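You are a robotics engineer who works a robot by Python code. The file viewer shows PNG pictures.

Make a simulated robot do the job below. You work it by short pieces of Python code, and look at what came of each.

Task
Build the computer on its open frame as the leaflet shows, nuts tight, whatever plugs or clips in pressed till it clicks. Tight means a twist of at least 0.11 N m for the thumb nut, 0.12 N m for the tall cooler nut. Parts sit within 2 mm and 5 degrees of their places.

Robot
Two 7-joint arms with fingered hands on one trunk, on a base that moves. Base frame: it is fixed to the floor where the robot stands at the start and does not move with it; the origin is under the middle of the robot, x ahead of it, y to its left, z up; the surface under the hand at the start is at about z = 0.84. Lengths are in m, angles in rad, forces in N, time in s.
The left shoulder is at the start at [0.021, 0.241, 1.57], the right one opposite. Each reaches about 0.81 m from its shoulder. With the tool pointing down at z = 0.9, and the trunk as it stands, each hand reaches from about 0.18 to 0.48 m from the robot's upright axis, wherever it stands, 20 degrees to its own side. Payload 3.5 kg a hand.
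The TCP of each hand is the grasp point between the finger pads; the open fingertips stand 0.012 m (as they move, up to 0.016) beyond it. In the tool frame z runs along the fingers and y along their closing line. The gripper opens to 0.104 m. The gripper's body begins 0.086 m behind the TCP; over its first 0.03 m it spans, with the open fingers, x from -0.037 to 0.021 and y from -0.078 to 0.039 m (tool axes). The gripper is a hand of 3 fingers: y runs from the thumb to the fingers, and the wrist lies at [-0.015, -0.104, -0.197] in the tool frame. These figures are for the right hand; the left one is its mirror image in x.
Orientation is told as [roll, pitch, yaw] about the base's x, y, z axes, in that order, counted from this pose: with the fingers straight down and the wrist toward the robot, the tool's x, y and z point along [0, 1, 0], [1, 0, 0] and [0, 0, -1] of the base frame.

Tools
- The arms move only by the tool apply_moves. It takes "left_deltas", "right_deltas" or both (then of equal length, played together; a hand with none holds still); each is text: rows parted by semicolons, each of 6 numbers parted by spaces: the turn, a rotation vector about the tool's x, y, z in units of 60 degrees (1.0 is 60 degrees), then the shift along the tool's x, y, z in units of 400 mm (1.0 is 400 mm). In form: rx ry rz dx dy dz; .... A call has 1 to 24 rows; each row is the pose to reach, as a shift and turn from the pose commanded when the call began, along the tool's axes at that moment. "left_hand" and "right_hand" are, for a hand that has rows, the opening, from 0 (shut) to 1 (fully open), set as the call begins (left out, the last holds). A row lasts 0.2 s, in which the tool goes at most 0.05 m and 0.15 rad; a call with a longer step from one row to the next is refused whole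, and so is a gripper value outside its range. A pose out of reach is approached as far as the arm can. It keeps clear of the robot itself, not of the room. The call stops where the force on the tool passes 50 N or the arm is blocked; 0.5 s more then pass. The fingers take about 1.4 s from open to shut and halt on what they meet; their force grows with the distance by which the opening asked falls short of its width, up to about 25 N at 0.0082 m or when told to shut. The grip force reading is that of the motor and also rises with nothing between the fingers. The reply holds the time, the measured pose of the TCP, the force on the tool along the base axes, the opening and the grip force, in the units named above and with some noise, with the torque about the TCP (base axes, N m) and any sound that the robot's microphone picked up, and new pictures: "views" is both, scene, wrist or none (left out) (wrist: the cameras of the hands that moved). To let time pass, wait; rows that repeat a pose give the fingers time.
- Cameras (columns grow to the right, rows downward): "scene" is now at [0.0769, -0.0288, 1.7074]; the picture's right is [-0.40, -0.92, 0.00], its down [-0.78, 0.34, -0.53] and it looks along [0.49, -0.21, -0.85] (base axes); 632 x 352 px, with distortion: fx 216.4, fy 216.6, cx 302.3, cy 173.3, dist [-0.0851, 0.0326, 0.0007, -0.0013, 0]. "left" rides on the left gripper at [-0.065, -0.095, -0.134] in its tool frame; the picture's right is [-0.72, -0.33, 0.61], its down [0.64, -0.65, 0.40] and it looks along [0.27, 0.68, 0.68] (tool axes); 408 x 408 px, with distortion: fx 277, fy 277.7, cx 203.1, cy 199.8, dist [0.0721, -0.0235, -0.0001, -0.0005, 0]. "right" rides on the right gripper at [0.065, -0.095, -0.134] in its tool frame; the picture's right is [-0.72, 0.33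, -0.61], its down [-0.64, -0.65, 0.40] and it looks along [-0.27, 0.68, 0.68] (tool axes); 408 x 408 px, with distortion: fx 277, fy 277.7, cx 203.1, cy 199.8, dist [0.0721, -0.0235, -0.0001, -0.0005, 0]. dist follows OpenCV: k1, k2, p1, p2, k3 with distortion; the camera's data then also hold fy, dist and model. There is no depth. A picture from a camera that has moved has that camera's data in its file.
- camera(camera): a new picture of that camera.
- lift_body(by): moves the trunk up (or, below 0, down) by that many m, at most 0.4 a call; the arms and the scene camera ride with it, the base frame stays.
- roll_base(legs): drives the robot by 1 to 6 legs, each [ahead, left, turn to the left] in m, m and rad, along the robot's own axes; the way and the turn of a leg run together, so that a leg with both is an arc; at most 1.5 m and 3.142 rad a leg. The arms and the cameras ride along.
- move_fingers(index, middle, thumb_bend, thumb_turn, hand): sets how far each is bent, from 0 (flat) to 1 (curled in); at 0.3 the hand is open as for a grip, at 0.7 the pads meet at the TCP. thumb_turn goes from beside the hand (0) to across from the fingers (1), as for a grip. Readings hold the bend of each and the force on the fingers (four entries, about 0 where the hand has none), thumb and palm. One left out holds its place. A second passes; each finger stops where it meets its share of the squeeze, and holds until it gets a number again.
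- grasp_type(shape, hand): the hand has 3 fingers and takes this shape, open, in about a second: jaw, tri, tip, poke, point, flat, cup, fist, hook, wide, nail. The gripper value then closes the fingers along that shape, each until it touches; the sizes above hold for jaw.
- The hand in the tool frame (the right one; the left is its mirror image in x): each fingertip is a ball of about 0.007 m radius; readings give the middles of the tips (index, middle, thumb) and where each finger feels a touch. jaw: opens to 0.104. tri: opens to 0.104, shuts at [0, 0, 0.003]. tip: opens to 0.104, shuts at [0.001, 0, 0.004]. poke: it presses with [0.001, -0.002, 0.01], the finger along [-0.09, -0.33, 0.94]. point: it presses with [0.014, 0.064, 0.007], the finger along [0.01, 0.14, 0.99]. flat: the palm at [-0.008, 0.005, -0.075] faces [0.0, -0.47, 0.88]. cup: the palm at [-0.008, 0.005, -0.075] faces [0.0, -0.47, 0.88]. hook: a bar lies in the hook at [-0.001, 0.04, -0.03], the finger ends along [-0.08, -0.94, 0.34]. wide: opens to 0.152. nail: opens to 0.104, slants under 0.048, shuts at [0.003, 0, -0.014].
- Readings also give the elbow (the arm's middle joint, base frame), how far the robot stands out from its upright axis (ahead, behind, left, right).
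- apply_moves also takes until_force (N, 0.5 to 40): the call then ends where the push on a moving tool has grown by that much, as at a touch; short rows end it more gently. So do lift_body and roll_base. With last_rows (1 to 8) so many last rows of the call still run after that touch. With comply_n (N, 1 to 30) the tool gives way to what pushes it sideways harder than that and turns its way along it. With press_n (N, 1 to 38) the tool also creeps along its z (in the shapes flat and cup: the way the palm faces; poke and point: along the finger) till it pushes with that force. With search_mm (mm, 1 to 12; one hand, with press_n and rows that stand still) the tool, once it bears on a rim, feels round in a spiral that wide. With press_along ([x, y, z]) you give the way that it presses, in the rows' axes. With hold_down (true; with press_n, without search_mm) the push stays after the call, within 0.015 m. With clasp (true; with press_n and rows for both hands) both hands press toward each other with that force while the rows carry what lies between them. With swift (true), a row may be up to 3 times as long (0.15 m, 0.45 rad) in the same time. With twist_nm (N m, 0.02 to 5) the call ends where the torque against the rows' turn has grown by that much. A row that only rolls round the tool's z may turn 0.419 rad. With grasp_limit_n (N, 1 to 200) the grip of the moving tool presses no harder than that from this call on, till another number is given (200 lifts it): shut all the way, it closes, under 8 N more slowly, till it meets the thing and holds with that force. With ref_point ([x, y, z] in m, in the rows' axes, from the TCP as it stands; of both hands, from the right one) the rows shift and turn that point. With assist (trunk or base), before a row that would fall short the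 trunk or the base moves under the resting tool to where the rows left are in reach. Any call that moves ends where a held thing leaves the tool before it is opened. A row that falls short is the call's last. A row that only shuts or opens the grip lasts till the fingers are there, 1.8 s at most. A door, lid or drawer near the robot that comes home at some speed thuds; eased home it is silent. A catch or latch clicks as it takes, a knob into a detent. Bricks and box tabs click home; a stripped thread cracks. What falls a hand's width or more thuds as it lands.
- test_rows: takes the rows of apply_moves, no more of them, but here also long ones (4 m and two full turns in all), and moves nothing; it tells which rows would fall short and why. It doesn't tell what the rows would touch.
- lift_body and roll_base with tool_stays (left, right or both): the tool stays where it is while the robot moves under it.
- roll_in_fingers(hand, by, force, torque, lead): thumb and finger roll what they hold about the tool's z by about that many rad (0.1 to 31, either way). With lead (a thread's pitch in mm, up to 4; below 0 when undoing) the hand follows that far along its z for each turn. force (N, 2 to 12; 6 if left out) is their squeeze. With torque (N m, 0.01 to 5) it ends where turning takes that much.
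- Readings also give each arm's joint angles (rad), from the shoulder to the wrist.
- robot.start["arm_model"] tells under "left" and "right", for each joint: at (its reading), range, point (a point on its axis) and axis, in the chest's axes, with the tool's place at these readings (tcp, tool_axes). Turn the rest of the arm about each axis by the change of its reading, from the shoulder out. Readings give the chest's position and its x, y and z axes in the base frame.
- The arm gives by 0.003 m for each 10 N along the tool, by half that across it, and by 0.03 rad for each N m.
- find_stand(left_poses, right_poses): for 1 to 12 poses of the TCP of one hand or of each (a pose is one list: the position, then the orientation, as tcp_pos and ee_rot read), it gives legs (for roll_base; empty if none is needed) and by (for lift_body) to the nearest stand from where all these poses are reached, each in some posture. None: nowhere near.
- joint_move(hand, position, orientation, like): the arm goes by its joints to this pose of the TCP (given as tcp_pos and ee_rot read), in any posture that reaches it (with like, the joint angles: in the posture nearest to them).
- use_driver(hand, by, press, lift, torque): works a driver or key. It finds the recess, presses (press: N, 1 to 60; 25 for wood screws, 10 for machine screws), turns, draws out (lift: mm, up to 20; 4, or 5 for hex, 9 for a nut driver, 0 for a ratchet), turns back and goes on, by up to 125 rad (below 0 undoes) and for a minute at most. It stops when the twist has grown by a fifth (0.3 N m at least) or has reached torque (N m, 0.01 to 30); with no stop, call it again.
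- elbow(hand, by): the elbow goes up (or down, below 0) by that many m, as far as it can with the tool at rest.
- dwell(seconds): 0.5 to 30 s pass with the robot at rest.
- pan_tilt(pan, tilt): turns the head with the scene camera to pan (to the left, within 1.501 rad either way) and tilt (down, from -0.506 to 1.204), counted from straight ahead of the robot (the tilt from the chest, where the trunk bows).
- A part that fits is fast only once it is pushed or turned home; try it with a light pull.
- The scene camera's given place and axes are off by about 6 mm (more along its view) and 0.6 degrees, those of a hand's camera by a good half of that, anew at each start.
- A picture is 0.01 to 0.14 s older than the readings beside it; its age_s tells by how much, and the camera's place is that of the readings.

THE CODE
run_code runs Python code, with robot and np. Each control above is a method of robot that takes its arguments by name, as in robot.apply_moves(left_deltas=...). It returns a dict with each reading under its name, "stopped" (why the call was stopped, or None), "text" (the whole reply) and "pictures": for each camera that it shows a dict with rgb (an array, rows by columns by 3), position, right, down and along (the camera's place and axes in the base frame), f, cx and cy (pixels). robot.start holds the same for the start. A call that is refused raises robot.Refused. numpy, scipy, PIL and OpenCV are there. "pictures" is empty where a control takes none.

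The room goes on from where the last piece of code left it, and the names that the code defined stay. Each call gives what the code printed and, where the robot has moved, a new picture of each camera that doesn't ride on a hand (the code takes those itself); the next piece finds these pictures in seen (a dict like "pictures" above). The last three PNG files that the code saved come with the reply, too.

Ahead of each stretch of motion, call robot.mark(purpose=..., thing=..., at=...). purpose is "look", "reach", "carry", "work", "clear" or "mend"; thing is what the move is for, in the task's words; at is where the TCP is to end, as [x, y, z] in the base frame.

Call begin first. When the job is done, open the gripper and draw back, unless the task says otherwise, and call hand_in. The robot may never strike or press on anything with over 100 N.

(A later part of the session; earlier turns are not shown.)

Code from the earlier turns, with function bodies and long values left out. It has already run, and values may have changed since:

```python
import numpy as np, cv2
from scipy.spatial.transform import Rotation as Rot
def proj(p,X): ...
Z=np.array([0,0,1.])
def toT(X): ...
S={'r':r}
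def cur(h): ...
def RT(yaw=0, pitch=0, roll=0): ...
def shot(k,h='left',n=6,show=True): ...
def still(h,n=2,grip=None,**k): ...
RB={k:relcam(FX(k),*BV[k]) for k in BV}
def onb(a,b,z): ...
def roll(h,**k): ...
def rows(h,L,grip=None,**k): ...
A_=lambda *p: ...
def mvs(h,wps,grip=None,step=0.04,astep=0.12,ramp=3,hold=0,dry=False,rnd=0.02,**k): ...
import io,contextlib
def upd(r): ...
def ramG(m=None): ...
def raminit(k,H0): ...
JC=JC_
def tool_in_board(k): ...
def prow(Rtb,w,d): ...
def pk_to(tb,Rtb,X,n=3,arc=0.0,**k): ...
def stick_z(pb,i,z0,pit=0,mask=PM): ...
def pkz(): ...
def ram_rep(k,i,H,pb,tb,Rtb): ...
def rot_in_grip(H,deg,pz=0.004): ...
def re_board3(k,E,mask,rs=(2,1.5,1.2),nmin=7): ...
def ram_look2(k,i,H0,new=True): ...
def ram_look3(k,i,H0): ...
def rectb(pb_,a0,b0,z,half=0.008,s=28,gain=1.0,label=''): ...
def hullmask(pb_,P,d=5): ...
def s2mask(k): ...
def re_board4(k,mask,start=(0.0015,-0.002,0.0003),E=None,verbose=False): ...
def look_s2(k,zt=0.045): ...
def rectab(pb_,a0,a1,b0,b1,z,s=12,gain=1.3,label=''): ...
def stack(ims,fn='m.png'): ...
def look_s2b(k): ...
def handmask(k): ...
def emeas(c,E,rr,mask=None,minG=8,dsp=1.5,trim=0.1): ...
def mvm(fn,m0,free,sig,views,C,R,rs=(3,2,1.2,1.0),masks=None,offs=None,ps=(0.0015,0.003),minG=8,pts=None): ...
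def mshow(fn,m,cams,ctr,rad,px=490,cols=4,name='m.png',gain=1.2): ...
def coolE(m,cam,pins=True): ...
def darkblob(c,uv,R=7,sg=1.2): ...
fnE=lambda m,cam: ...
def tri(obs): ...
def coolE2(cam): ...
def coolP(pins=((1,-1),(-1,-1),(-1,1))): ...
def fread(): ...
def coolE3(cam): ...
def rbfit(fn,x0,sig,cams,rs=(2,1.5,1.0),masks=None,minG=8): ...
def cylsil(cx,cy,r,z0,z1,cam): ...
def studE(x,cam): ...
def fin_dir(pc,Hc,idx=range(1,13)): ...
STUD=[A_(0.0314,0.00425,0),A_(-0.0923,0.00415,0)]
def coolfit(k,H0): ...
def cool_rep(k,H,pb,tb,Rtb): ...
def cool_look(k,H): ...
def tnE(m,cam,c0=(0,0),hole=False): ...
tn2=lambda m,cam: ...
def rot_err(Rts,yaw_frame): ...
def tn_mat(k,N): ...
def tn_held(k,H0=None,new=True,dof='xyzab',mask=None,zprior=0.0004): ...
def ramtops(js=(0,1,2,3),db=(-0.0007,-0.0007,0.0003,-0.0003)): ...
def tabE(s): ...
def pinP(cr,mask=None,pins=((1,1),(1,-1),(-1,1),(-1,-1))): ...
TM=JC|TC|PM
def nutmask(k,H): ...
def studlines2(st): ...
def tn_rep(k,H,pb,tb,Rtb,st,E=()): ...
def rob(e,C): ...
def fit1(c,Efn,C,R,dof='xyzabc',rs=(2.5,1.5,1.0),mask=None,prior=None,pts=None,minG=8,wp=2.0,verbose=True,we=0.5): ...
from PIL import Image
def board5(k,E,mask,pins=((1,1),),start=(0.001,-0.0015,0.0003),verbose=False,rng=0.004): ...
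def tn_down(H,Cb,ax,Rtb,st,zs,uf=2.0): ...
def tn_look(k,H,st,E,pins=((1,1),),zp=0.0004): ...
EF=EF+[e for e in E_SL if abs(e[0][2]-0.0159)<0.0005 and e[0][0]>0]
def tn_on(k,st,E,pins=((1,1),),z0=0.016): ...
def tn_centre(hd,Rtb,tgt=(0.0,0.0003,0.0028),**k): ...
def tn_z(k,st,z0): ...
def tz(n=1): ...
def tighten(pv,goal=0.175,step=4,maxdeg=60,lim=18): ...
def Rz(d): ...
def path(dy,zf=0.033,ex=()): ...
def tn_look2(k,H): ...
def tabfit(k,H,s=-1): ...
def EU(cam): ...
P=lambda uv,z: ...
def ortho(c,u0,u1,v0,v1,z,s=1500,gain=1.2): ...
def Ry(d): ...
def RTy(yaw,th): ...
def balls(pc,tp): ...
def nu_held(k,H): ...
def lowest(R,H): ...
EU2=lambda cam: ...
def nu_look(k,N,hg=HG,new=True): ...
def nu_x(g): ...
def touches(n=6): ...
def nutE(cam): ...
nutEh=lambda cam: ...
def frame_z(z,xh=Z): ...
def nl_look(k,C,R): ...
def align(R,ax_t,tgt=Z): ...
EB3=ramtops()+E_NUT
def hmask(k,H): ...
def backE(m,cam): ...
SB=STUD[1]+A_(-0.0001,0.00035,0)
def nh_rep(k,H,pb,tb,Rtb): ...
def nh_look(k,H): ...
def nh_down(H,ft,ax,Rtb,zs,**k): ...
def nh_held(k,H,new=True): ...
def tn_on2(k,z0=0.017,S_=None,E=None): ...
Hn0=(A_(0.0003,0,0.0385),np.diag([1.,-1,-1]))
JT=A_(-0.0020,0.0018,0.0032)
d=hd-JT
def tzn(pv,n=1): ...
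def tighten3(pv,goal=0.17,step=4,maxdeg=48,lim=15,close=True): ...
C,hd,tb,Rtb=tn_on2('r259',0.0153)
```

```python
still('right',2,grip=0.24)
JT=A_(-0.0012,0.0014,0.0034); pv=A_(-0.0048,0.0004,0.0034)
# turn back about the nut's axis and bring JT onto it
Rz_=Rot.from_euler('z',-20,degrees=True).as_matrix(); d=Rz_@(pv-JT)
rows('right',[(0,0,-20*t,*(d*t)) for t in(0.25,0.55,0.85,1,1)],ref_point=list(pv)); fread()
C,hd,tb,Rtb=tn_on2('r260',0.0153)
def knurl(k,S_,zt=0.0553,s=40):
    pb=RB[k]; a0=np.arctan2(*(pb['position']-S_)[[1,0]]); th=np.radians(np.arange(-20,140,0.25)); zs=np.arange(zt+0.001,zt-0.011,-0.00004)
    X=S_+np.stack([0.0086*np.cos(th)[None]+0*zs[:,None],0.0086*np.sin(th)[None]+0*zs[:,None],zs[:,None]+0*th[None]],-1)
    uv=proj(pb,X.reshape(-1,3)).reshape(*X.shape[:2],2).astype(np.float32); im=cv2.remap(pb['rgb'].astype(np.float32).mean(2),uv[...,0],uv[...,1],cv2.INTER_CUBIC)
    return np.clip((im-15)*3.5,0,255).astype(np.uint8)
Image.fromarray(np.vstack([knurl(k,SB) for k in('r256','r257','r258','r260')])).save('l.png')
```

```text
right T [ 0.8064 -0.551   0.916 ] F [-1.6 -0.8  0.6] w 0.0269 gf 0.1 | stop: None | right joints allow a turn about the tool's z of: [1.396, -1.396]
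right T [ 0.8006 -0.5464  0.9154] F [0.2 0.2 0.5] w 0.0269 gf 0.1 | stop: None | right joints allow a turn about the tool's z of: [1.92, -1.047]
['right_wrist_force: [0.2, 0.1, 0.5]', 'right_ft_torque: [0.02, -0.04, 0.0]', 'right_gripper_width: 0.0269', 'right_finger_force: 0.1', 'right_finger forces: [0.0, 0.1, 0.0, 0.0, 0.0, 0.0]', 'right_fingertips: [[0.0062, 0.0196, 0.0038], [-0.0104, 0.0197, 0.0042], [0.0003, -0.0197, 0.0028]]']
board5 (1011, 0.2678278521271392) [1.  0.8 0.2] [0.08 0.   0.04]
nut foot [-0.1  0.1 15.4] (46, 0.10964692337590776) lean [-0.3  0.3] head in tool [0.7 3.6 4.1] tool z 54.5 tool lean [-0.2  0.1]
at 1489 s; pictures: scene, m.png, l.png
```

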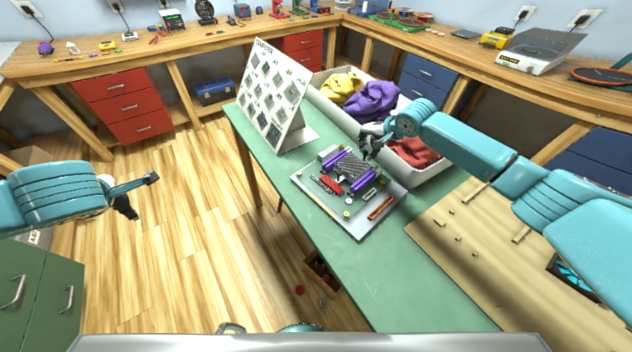

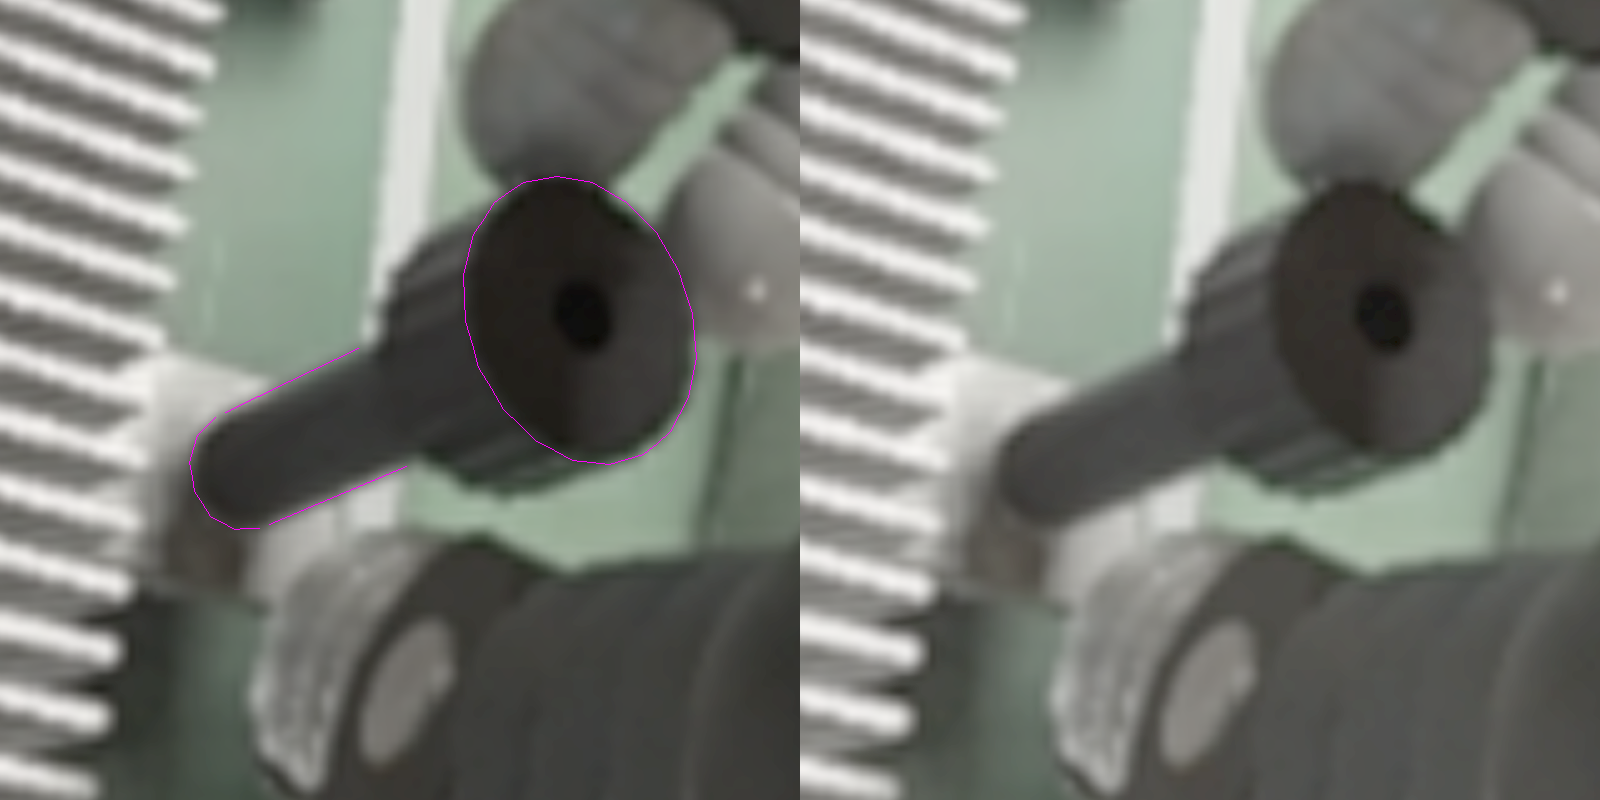

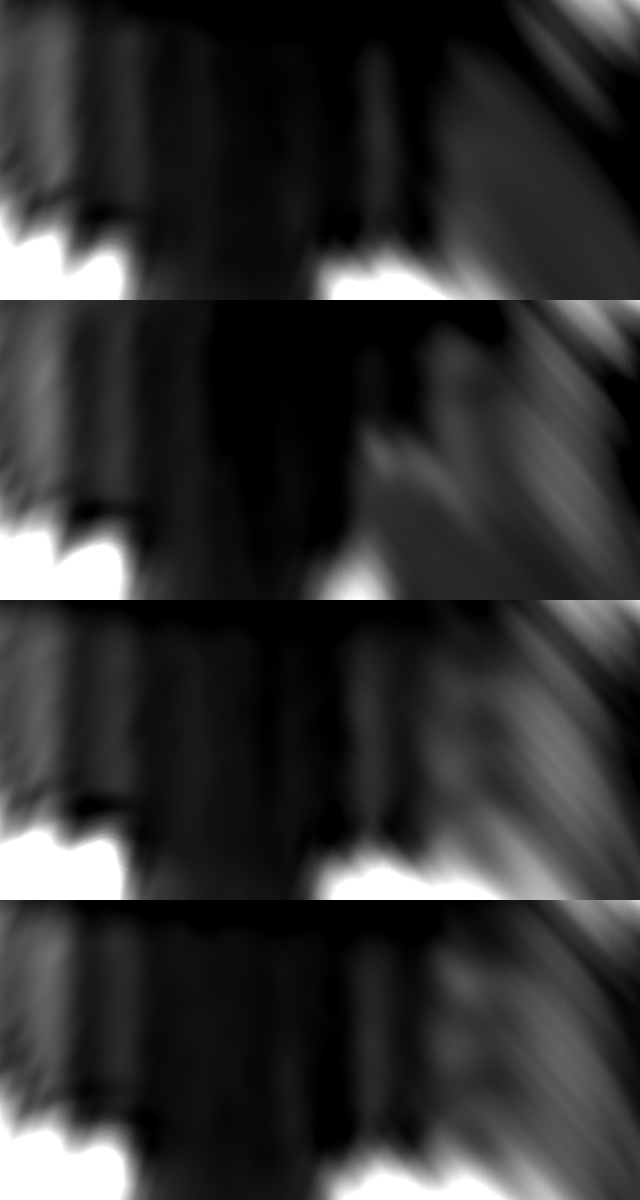

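```python
d=(hd-JT)*0.7; rows('right',[(0,0,0,d[0],d[1],0.0004)]*2)
C,hd,tb,Rtb=tn_on2('r261',0.0153)
def where(k,S_,E):
    shot(k,'right',n=4,show=False)
    with contextlib.redirect_stdout(io.StringIO()): pb,tb,Rtb=board5(k,E,JC|TM|nutmask(k,Hn0),pins=(),start=(0.0005,0.0003,0.0008),rng=0.004)
    return Rtb.T@(S_+A_(0,0,0.0503)-tb)
def tighten4(S_,E,tgt,goal=0.15,step=4,maxdeg=40,lim=13,close=True,tag='tw'):
    if close: still('right',3,grip=0.0,grasp_limit_n=lim); fread()
    tp0=np.array(S['r']['right_fingertips']); done=0; L=[]; h=where(tag+'0',S_,E); print('  head',(h*1e3).round(1))
    while done<maxdeg:
        e=np.clip((h-tgt)[:2]*0.6,-0.0012,0.0012)
        with contextlib.redirect_stdout(io.StringIO()): r=rows('right',[(0,0,step/2,e[0],e[1],0),(0,0,step,e[0],e[1],0)],ref_point=list(h))
        done+=step; t=tzn(h)
        if t[0]>goal-0.04: t=tzn(h,4)
        L.append(t.mean()); r=S['r']; tp=np.array(r['right_fingertips']); F=cur('right')[1].T@np.array(r['right_wrist_force']); ff=r['right_finger forces']; h=where(tag+str(len(L)),S_,E)
        print('  deg',done,'tq %.3f'%t.mean(),len(t),'F',F.round(1),(tp[:,:2]*1e3).round(1).tolist(),[ff[0],ff[1],ff[4]],'head',(h*1e3).round(1))
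        if r['stopped'] or (len(t)>1 and t.mean()>goal) or abs(tp[2,0]-h[0])>0.006 or np.hypot(*F[:2])>5.5 or ff[4]<4: break
    return L
if np.linalg.norm((hd-JT)[:2])<0.0015: L=tighten4(SB,EB3,JT)
```

```text
right T [ 0.8028 -0.5493  0.9155] F [-0.2 -0.4 -0.2] w 0.0269 gf 0.1 | stop: None | right joints allow a turn about the tool's z of: [1.92, -1.047]
board5 (1015, 0.23093595104557904) [ 2.9 -0.3  0.5] [ 0.09 -0.02  0.04]
nut foot [-0.1  0.1 15.4] (42, 0.16109261354167703) lean [-0.2  0.5] head in tool [-1.   1.3  3.6] tool z 54.0 tool lean [-0.1  0.1]
right T [ 0.8025 -0.5493  0.9156] F [-0.9 -0.3 -0.2] w 0.0108 gf 9.7 | stop: None | right joints allow a turn about the tool's z of: [1.92, -1.047]
['right_wrist_force: [-1.0, 0.0, -0.2]', 'right_mean force: [-0.1, -0.3, 0.0]', 'right_ft_torque: [-0.01, 0.01, 0.0]', 'right_gripper_width: 0.0108', 'right_finger_force: 9.7', 'right_finger forces: [4.4, 2.7, 0.0, 0.0, 6.4, 0.1]', 'right_fingertips: [[0.007, 0.0119, 0.0044], [-0.0109, 0.0107, 0.0024], [0.0, -0.0134, 0.0029]]', 'right_touch: [[0.0043, 0.0079, 0.0038], [-0.0057, 0.0074, 0.0028], [-0.0005, -0.0073, 0.0029]]']
  head [-0.4  1.1  4.4]
  deg 4 tq 0.010 1 F [-1.   1.3 -1.2] [[5.7, 11.7], [-11.8, 10.5], [0.0, -13.4]] [5.8, 3.0, 7.2] head [-0.2 -2.6  0.8]
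  deg 8 tq 0.029 1 F [-0.1  3.3 -0.2] [[5.7, 11.7], [-11.2, 10.9], [-0.2, -11.8]] [9.5, 6.2, 9.9] head [-0.7 -0.8  2.2]
  deg 12 tq 0.058 1 F [ 0.7  3.6 -0.1] [[5.7, 11.7], [-11.2, 10.9], [-0.2, -11.8]] [9.9, 6.0, 10.4] head [-0.8 -0.9  1.9]
  deg 16 tq 0.097 1 F [1.7 6.  0.7] [[6.7, 11.3], [-11.0, 12.3], [-2.1, -10.8]] [12.1, 6.6, 9.5] head [-1.3  2.3  4.4]
at 1494 s; pictures: scene, m.png
```

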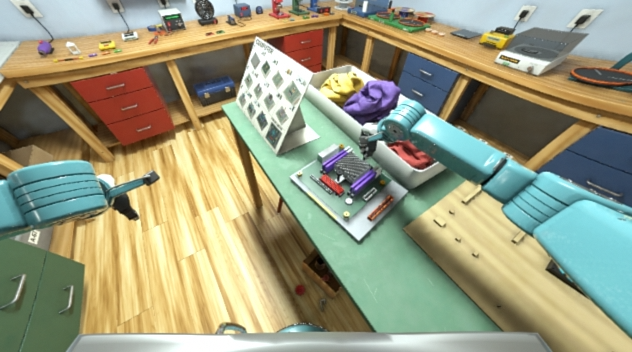

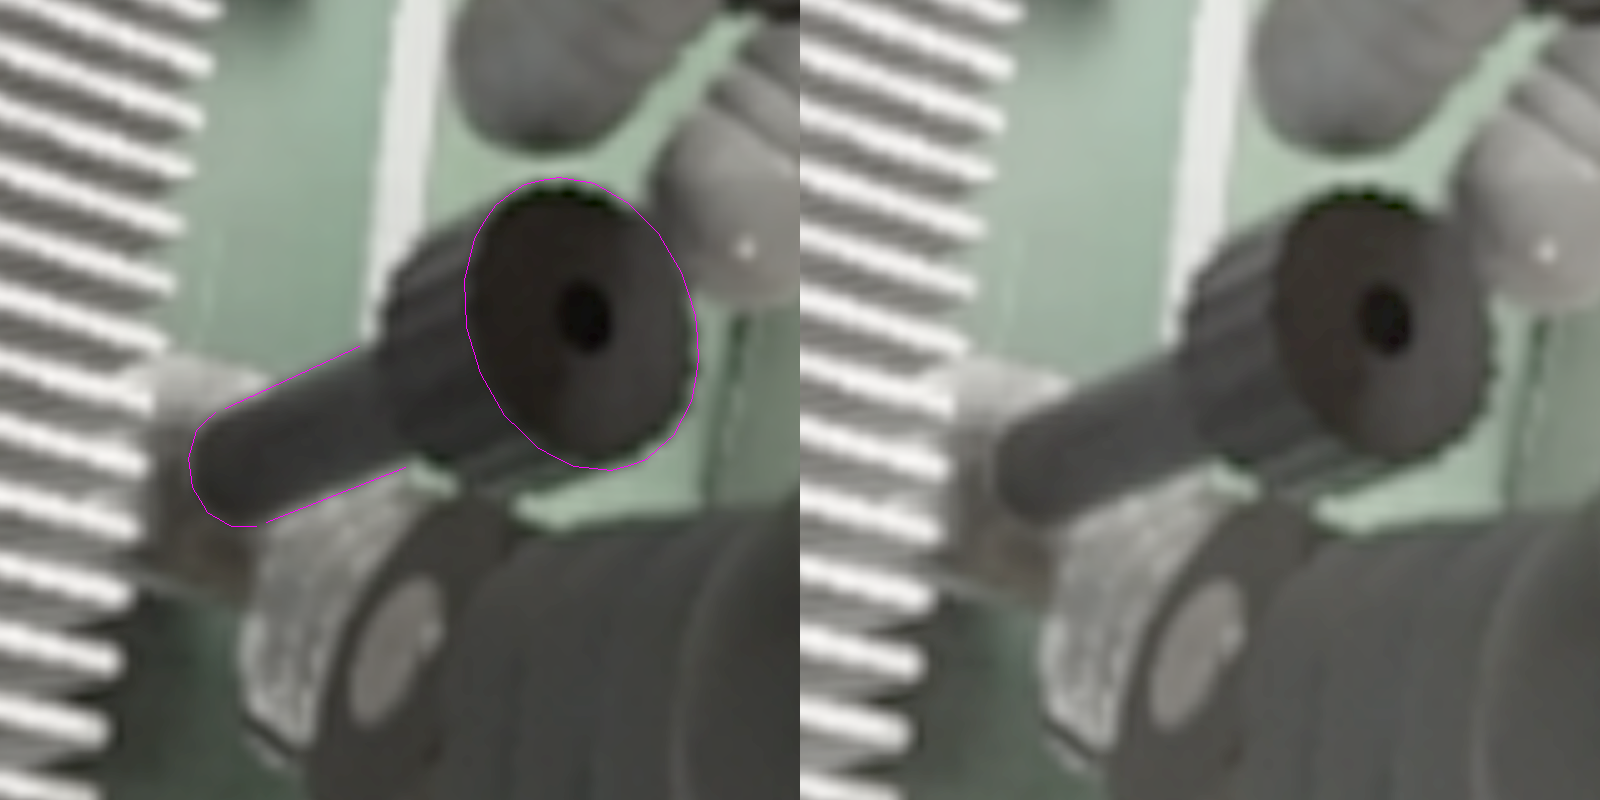

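```python
def tighten5(pv,goal=0.15,step=4,maxdeg=24,x0=-0.0012):
    done=0; L=[]
    while done<maxdeg:
        F=cur('right')[1].T@np.array(S['r']['right_wrist_force']); e=np.clip(F[:2]*0.0003,-0.0015,0.0015)
        with contextlib.redirect_stdout(io.StringIO()): r=rows('right',[(0,0,step/2,e[0],e[1],0),(0,0,step,e[0],e[1],0)],ref_point=list(pv))
        done+=step; t=tzn(pv)
        if t[0]>goal-0.04: t=tzn(pv,4)
        L.append(t.mean()); r=S['r']; tp=np.array(r['right_fingertips']); F=cur('right')[1].T@np.array(r['right_wrist_force']); ff=r['right_finger forces']
        print('  deg',done,'tq %.3f'%t.mean(),t.round(2),'F',F.round(1),(tp[:,:2]*1e3).round(1).tolist(),[ff[0],ff[1],ff[4]],r.get('right_touch'))
        if r['stopped'] or (len(t)>1 and t.mean()>goal) or abs(tp[2,0]-x0)>0.005 or np.hypot(*F[:2])>6.5 or ff[4]<4: break
    return L
F=cur('right')[1].T@np.array(S['r']['right_wrist_force']); print(F)
def tighten5(pv,goal=0.15,step=4,maxdeg=24,x0=-0.0012):
    done=0; L=[]
    while done<maxdeg:
        F=cur('right')[1].T@np.array(S['r']['right_wrist_force']); e=np.clip(A_((F[0]-2.0)*0.0001,F[1]*0.0003,0)[:2],-0.0015,0.0015)
        with contextlib.redirect_stdout(io.StringIO()): r=rows('right',[(0,0,step/2,e[0],e[1],0),(0,0,step,e[0],e[1],0)],ref_point=list(pv))
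        done+=step; t=tzn(pv)
        if t[0]>goal-0.04: t=tzn(pv,4)
        L.append(t.mean()); r=S['r']; tp=np.array(r['right_fingertips']); F=cur('right')[1].T@np.array(r['right_wrist_force']); ff=r['right_finger forces']
        print('  deg',done,'tq %.3f'%t.mean(),t.round(2),'F',F.round(1),(tp[:,:2]*1e3).round(1).tolist(),[ff[0],ff[1],ff[4]],r.get('right_touch'))
        if r['stopped'] or (len(t)>1 and t.mean()>goal) or abs(tp[2,0]-x0)>0.005 or np.hypot(*F[:2])>6.5 or ff[4]<4: break
    return L
L=tighten5((-0.0013,0.002,0.004),maxdeg=16)
```

```text
[1.7161 6.042  0.6629]
  deg 4 tq 0.134 [0.14 0.12 0.13 0.14] F [1.5 4.7 0.3] [[6.7, 11.3], [-11.3, 12.6], [-1.5, -11.1]] [10.8, 5.5, 10.4] [[0.0038, 0.0089, 0.0037], [-0.0088, 0.008, 0.0036], [0.0002, -0.0062, 0.0017]]
  deg 8 tq 0.045 [0.05] F [ 4.1  4.9 -1.3] [[6.3, 9.9], [-11.5, 12.5], [5.9, -8.6]] [8.4, 8.0, 8.0] [[0.0027, 0.0076, 0.0027], [-0.0095, 0.008, 0.004], [0.0021, -0.0057, 0.0018]]
at 1497 s; pictures: scene
```

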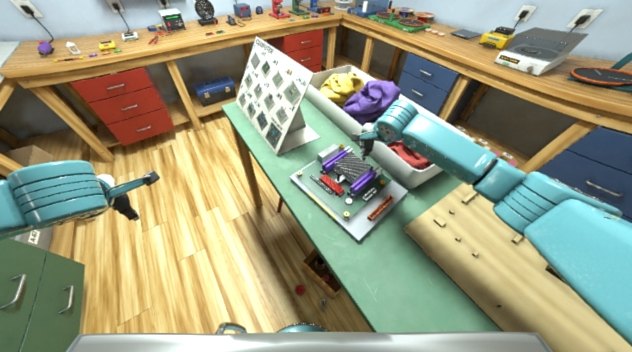

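```python
still('right',2,grip=0.26); fread()
C,hd,tb,Rtb=tn_on2('r262',0.0153)
def knurl(k,S_,zt=0.0553):
    pb=RB[k]; th=np.radians(np.arange(-40,110,0.2)); zs=np.arange(zt+0.001,zt-0.011,-0.00006)
    X=S_+np.stack([0.0086*np.cos(th)[None]+0*zs[:,None],0.0086*np.sin(th)[None]+0*zs[:,None],zs[:,None]+0*th[None]],-1)
    uv=proj(pb,X.reshape(-1,3)).reshape(*X.shape[:2],2).astype(np.float32); im=cv2.remap(pb['rgb'].astype(np.float32).mean(2),uv[...,0],uv[...,1],cv2.INTER_CUBIC)
    return np.clip((im-12)*5,0,255).astype(np.uint8)
Image.fromarray(np.vstack([knurl(k,SB) for k in('r258','r260','r261','r262')])).save('l.png')
```

```text
right T [ 0.8041 -0.5525  0.9162] F [-2.3 -1.9  3.3] w 0.0289 gf 0.0 | stop: None | right joints allow a turn about the tool's z of: [1.396, -1.396]
['right_wrist_force: [-2.8, -1.0, 3.3]', 'right_mean force: [-1.41, -1.22, 1.02]', 'right_ft_torque: [0.04, -0.03, 0.04]', 'right_gripper_width: 0.0289', 'right_finger_force: 0.0', 'right_finger forces: [0.0, 0.0, 0.0, 0.0, 4.0, 0.0]', 'right_fingertips: [[0.0057, 0.0215, 0.0036], [-0.0107, 0.0207, 0.0038], [-0.0033, -0.0232, 0.0027]]', 'right_touch: [-, -, [0.0013, -0.0274, 0.011]]']
board5 (687, 0.21146713147059593) [1.  0.4 0.7] [ 0.09 -0.    0.1 ]
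nut foot [-0.   0.1 15.3] (35, 0.12066515517020902) lean [-0.   0.1] head in tool [-2.7 -0.1  4.2] tool z 54.5 tool lean [-0.  0.]
at 1500 s; pictures: scene, m.png, l.png
```

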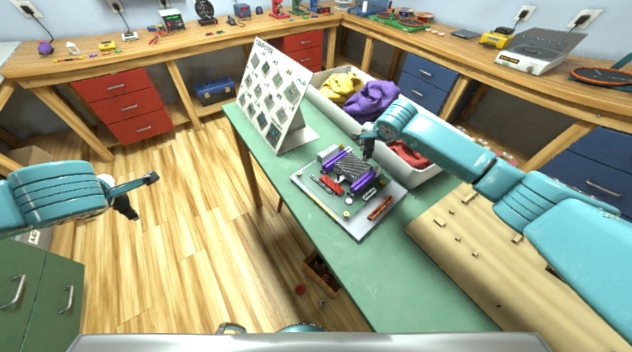

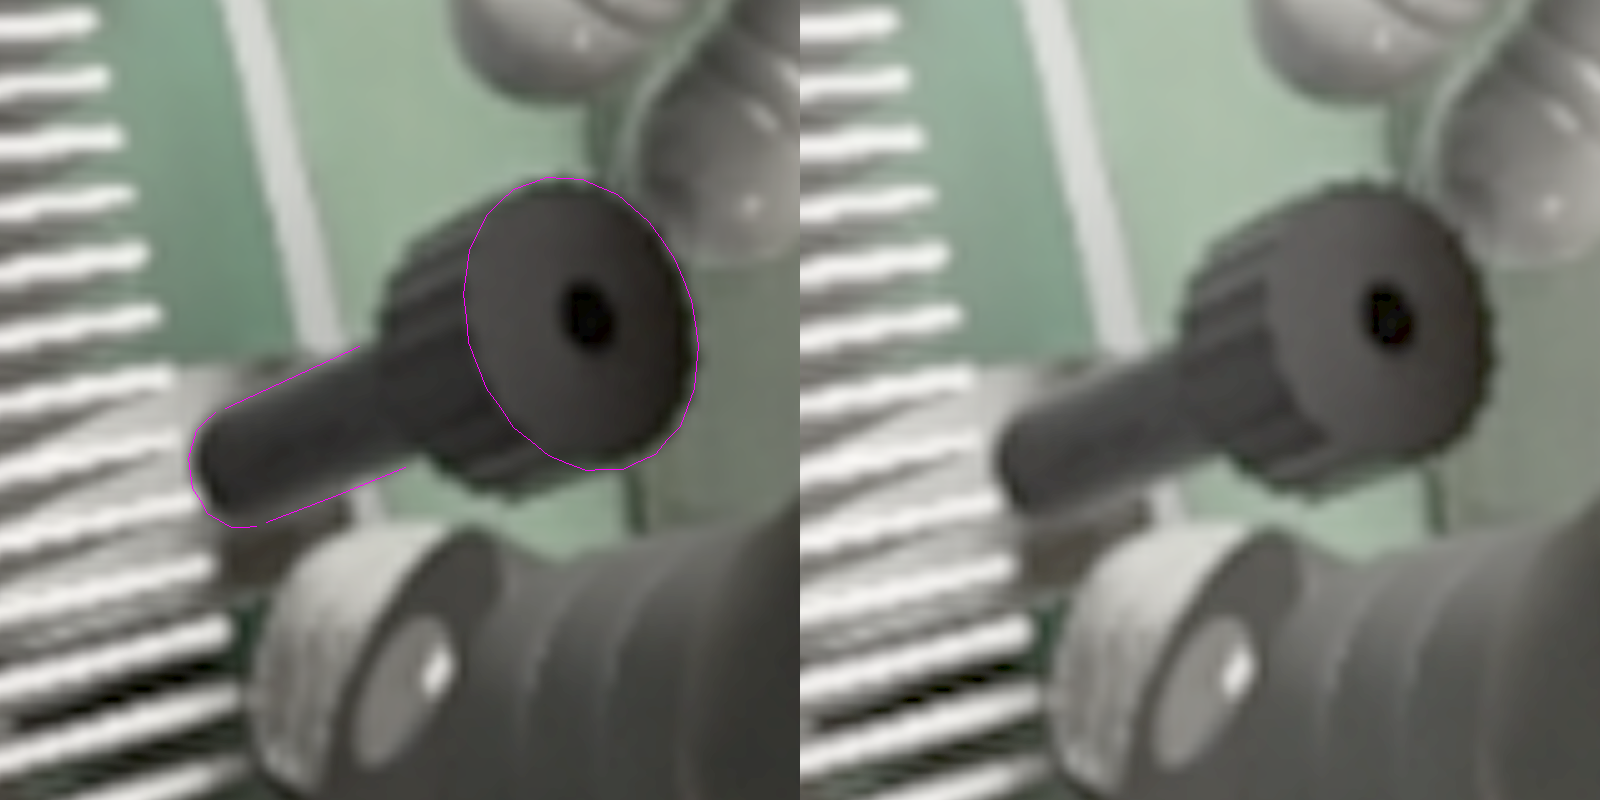

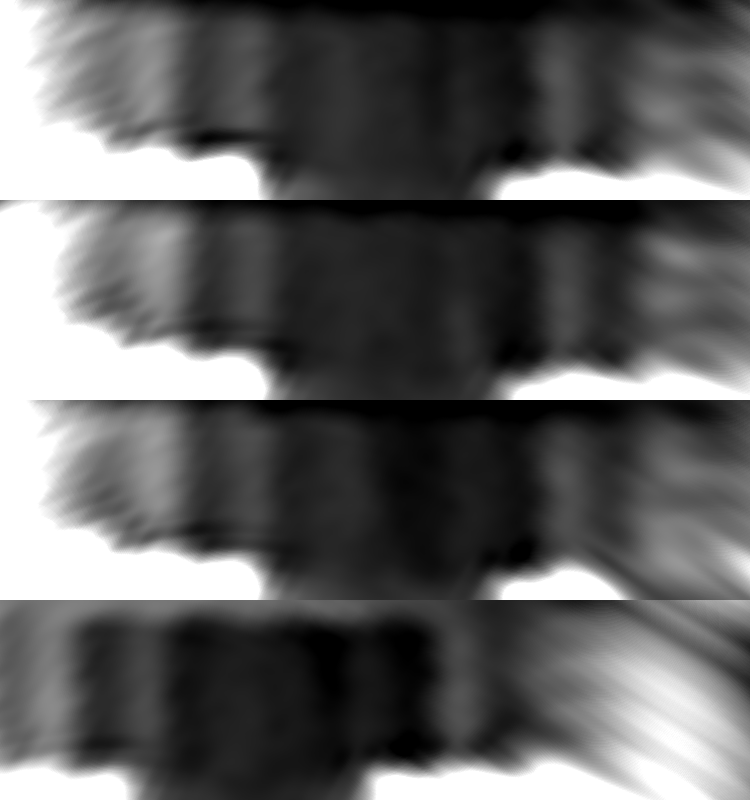

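```python
p,R=cur('right'); SF=STUD[0].copy()
R6=RT(95); GT0=A_(0.0006,0.0006,0.0030); P6=onb(SF[0]+0.0008,SF[1]+0.0003,0.0505)-R6@GT0
wps=[(p+0.022*Z,R),((p+P6)/2+0.034*Z,RT(76)),(P6+0.026*Z,R6)]
robot.mark(purpose='reach',thing='front tall cooler nut',at=list(P6))
mvs('right',wps,step=0.03,astep=0.12)
upd(robot.grasp_type(shape='tip',hand='right'))
C,hd,tb,Rtb=tn_on2('r263',0.015,S_=SF,E=EF)
```

```text
right T [ 0.9237 -0.5296  0.9416] F [-0.4 -0.7  0.1] w 0.0278 gf 0.0 | stop: None | right joints allow a turn about the tool's z of: [2.618, -1.745]
   err mm [0.4 1.7 0.7] deg 0.26
board5 (511, 0.21513139093084563) [1.1 0.1 1.1] [ 0.07 -0.05  0.26]
nut foot [ 0.  -0.  14.9] (35, 0.0903926900636795) lean [ 0.2 -0.3] head in tool [ 0.3  2.5 30.9] tool z 80.9 tool lean [-0.3  0. ]
at 1503 s; pictures: scene, m.png
```

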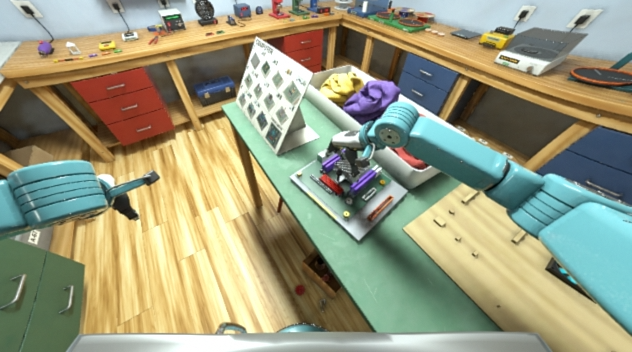

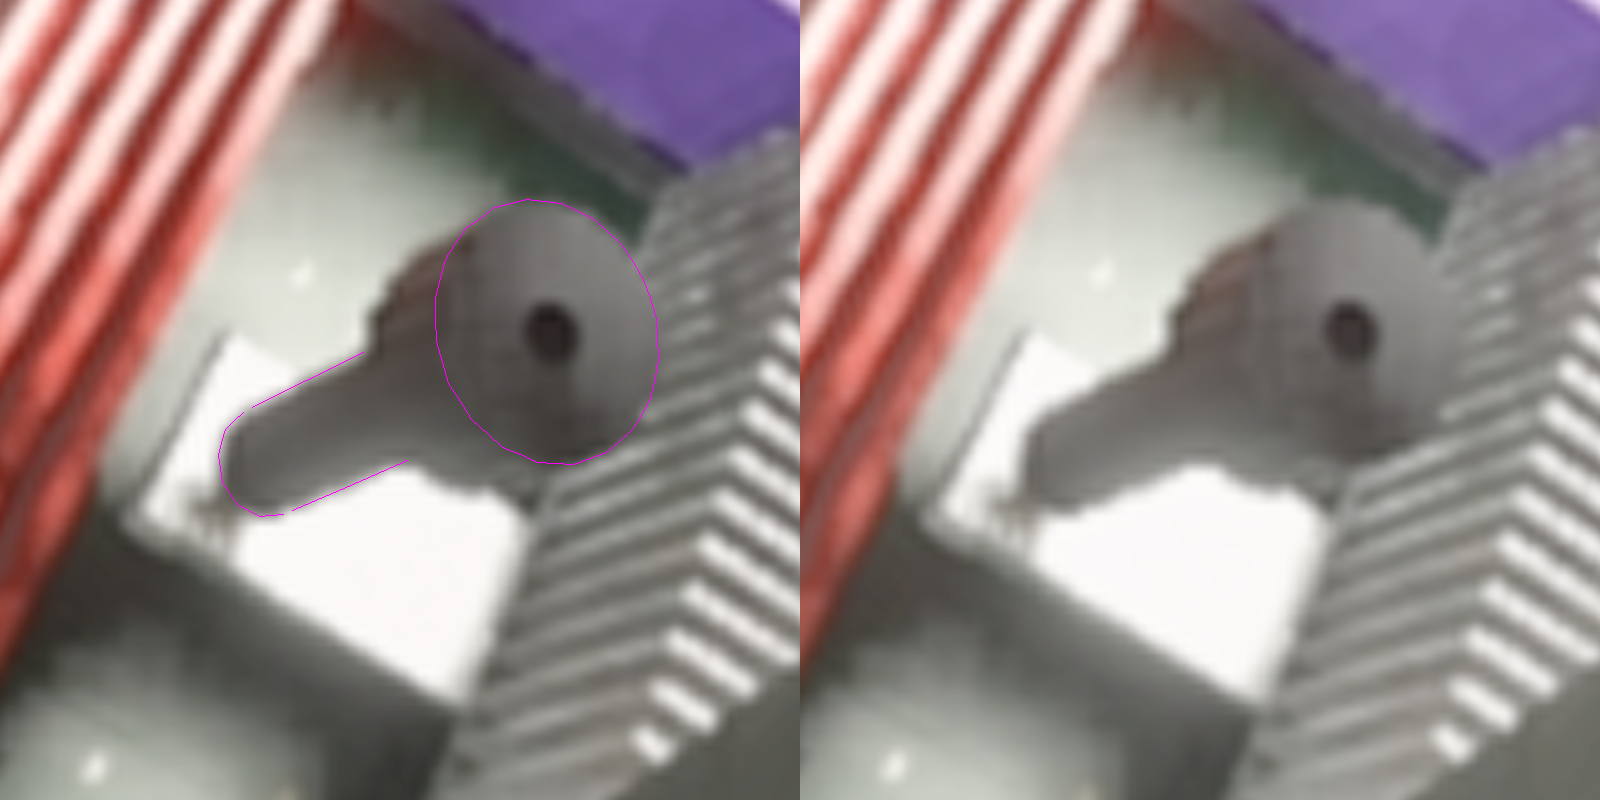

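```python
d=hd-GT0
rows('right',[(0,0,0,d[0]*min(1,2*t),d[1]*min(1,2*t),d[2]*t) for t in(0.1,0.22,0.36,0.5,0.64,0.78,0.9,1,1)],grip=0.26); fread()
C,hd,tb,Rtb=tn_on2('r264',0.015,S_=SF,E=EF)
```

```text
right T [ 0.9234 -0.5308  0.913 ] F [-0.3  0.8 -0.6] w 0.028 gf 0.0 | stop: None | right joints allow a turn about the tool's z of: [2.618, -1.571]
['right_wrist_force: [0.0, 0.8, -0.6]', 'right_ft_torque: [0.01, -0.01, 0.02]', 'right_gripper_width: 0.028', 'right_finger_force: 0.0', 'right_finger forces: [0.1, 0.1, 0.1, 0.0, 0.0, 0.0]', 'right_fingertips: [[-0.0002, 0.0211, 0.0041], [-0.0089, -0.0039, -0.046], [0.0, -0.0216, 0.0026]]']
board5 (495, 0.31547166922834574) [ 1.4 -1.1  1.1] [-0.04 -0.04  0.05]
nut foot [-0.   0.  14.8] (46, 0.09799159530307908) lean [-0.4  0.1] head in tool [1.3 1.1 1.1] tool z 50.8 tool lean [-0.2  0.1]
at 1505 s; pictures: scene, m.png
```

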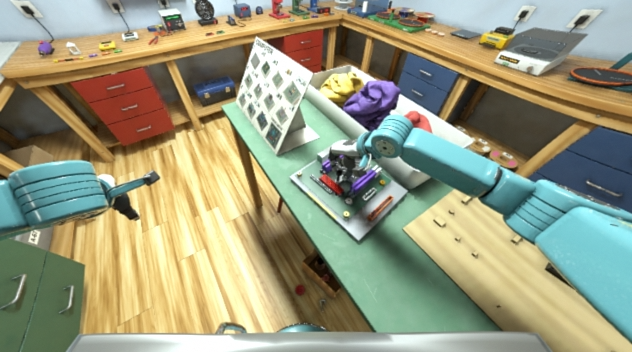

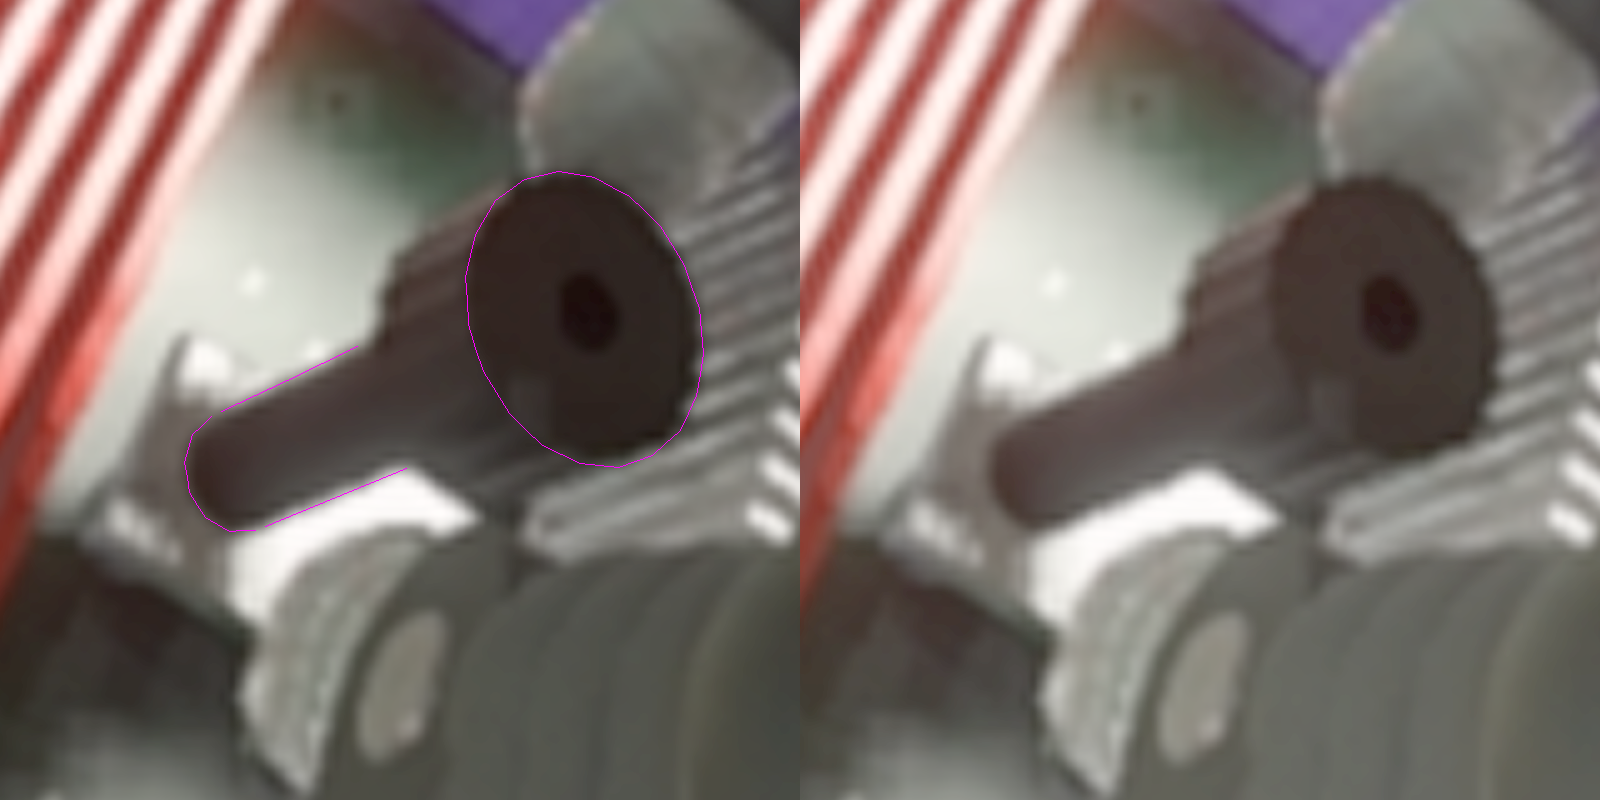

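```python
rows('right',[(0,0,0,0.0005,0.0002,-0.0015)]*2)
C,hd,tb,Rtb=tn_on2('r265',0.015,S_=SF,E=EF)
robot.mark(purpose='work',thing='front tall cooler nut',at=list(cur('right')[0]))
if abs(hd[0]-0.0006)<0.001 and abs(hd[2]-0.003)<0.0012:
    r=roll('right',by=4,force=12)
    C,hd,tb,Rtb=tn_on2('r266',0.015,S_=SF,E=EF)
    Image.fromarray(np.vstack([knurl(k,SF,0.0549) for k in('r264','r265','r266')])).save('l.png')
```

```text
right T [ 0.9225 -0.531   0.9128] F [ 0.3  0.4 -0.1] w 0.0283 gf 0.1 | stop: None | right joints allow a turn about the tool's z of: [2.618, -1.571]
board5 (488, 0.31485089424159085) [1.2 0.5 0.9] [-0.07 -0.04 -0.04]
nut foot [-0.1  0.  14.8] (46, 0.10842823175856658) lean [-0.3  0.1] head in tool [0.6 0.7 1.8] tool z 51.6 tool lean [-0.3  0.2]
at 1505 s; pictures: scene, m.png
```

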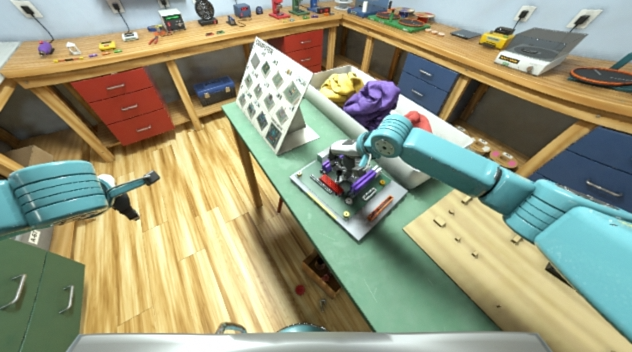

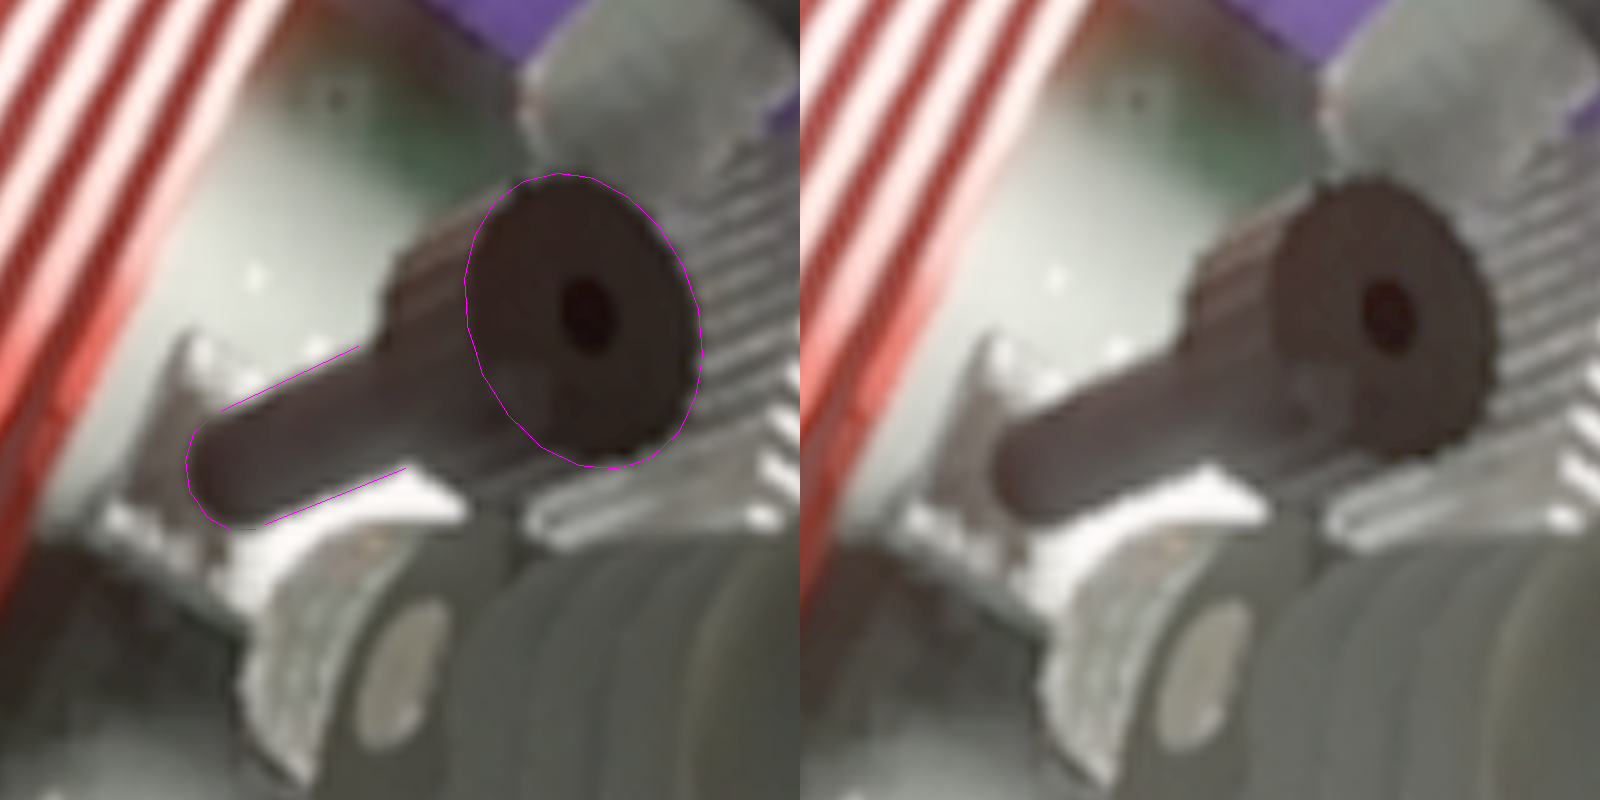

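```python
rows('right',[(0,0,0,0,0,-0.0012)]*2)
C,hd,tb,Rtb=tn_on2('r266',0.015,S_=SF,E=EF)
if abs(hd[0]-0.0006)<0.0013 and abs(hd[2]-0.0033)<0.0014:
    r=roll('right',by=4,force=12)
    C,hd,tb,Rtb=tn_on2('r267',0.015,S_=SF,E=EF)
    Image.fromarray(np.vstack([knurl(k,SF,0.0549) for k in('r265','r266','r267')])).save('l.png')
```

```text
right T [ 0.9239 -0.5319  0.917 ] F [ 1.2 -0.5  0.1] w 0.0283 gf 0.0 | stop: None | right joints allow a turn about the tool's z of: [2.618, -1.571]
board5 (498, 0.26673518771302807) [0.8 0.2 1.4] [-0.07 -0.04  0.06]
nut foot [-0.   0.  14.7] (42, 0.11343360567714048) lean [-0.4  0.2] head in tool [0.5 0.4 3.9] tool z 53.7 tool lean [-0.2  0.2]
right T [ 0.9233 -0.5317  0.9166] F [ 0.6  0.8 -0.1] w 0.0206 gf 0.1 | stop: it turns too hard, or the strokes slip, at about 0.15 N m | fingers rolled: 2.286 / strokes: 4 / stopped: it turns too hard, or the strokes slip, at about 0.15 N m
  tips [[0.0009, 0.0183, 0.0043], [-0.0088, -0.0027, -0.0512], [-0.0004, -0.0189, 0.0031]] forces [0.1, 0.1, 0.0, 0.0, 0.1, 0.1] torque [0.01 0.01 0.  ]
  t 1517.4
board5 (506, 0.3612026840953436) [ 1.2 -0.1  0.5] [-0.    0.07 -0.12]
nut foot [-0.3  0.2 15.8] (44, 0.10587187868723678) lean [-0.6  0.4] head in tool [1.3 0.6 3.3] tool z 54.2 tool lean [-0.1  0.1]
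at 1517 s; pictures: scene, m.png, l.png
```

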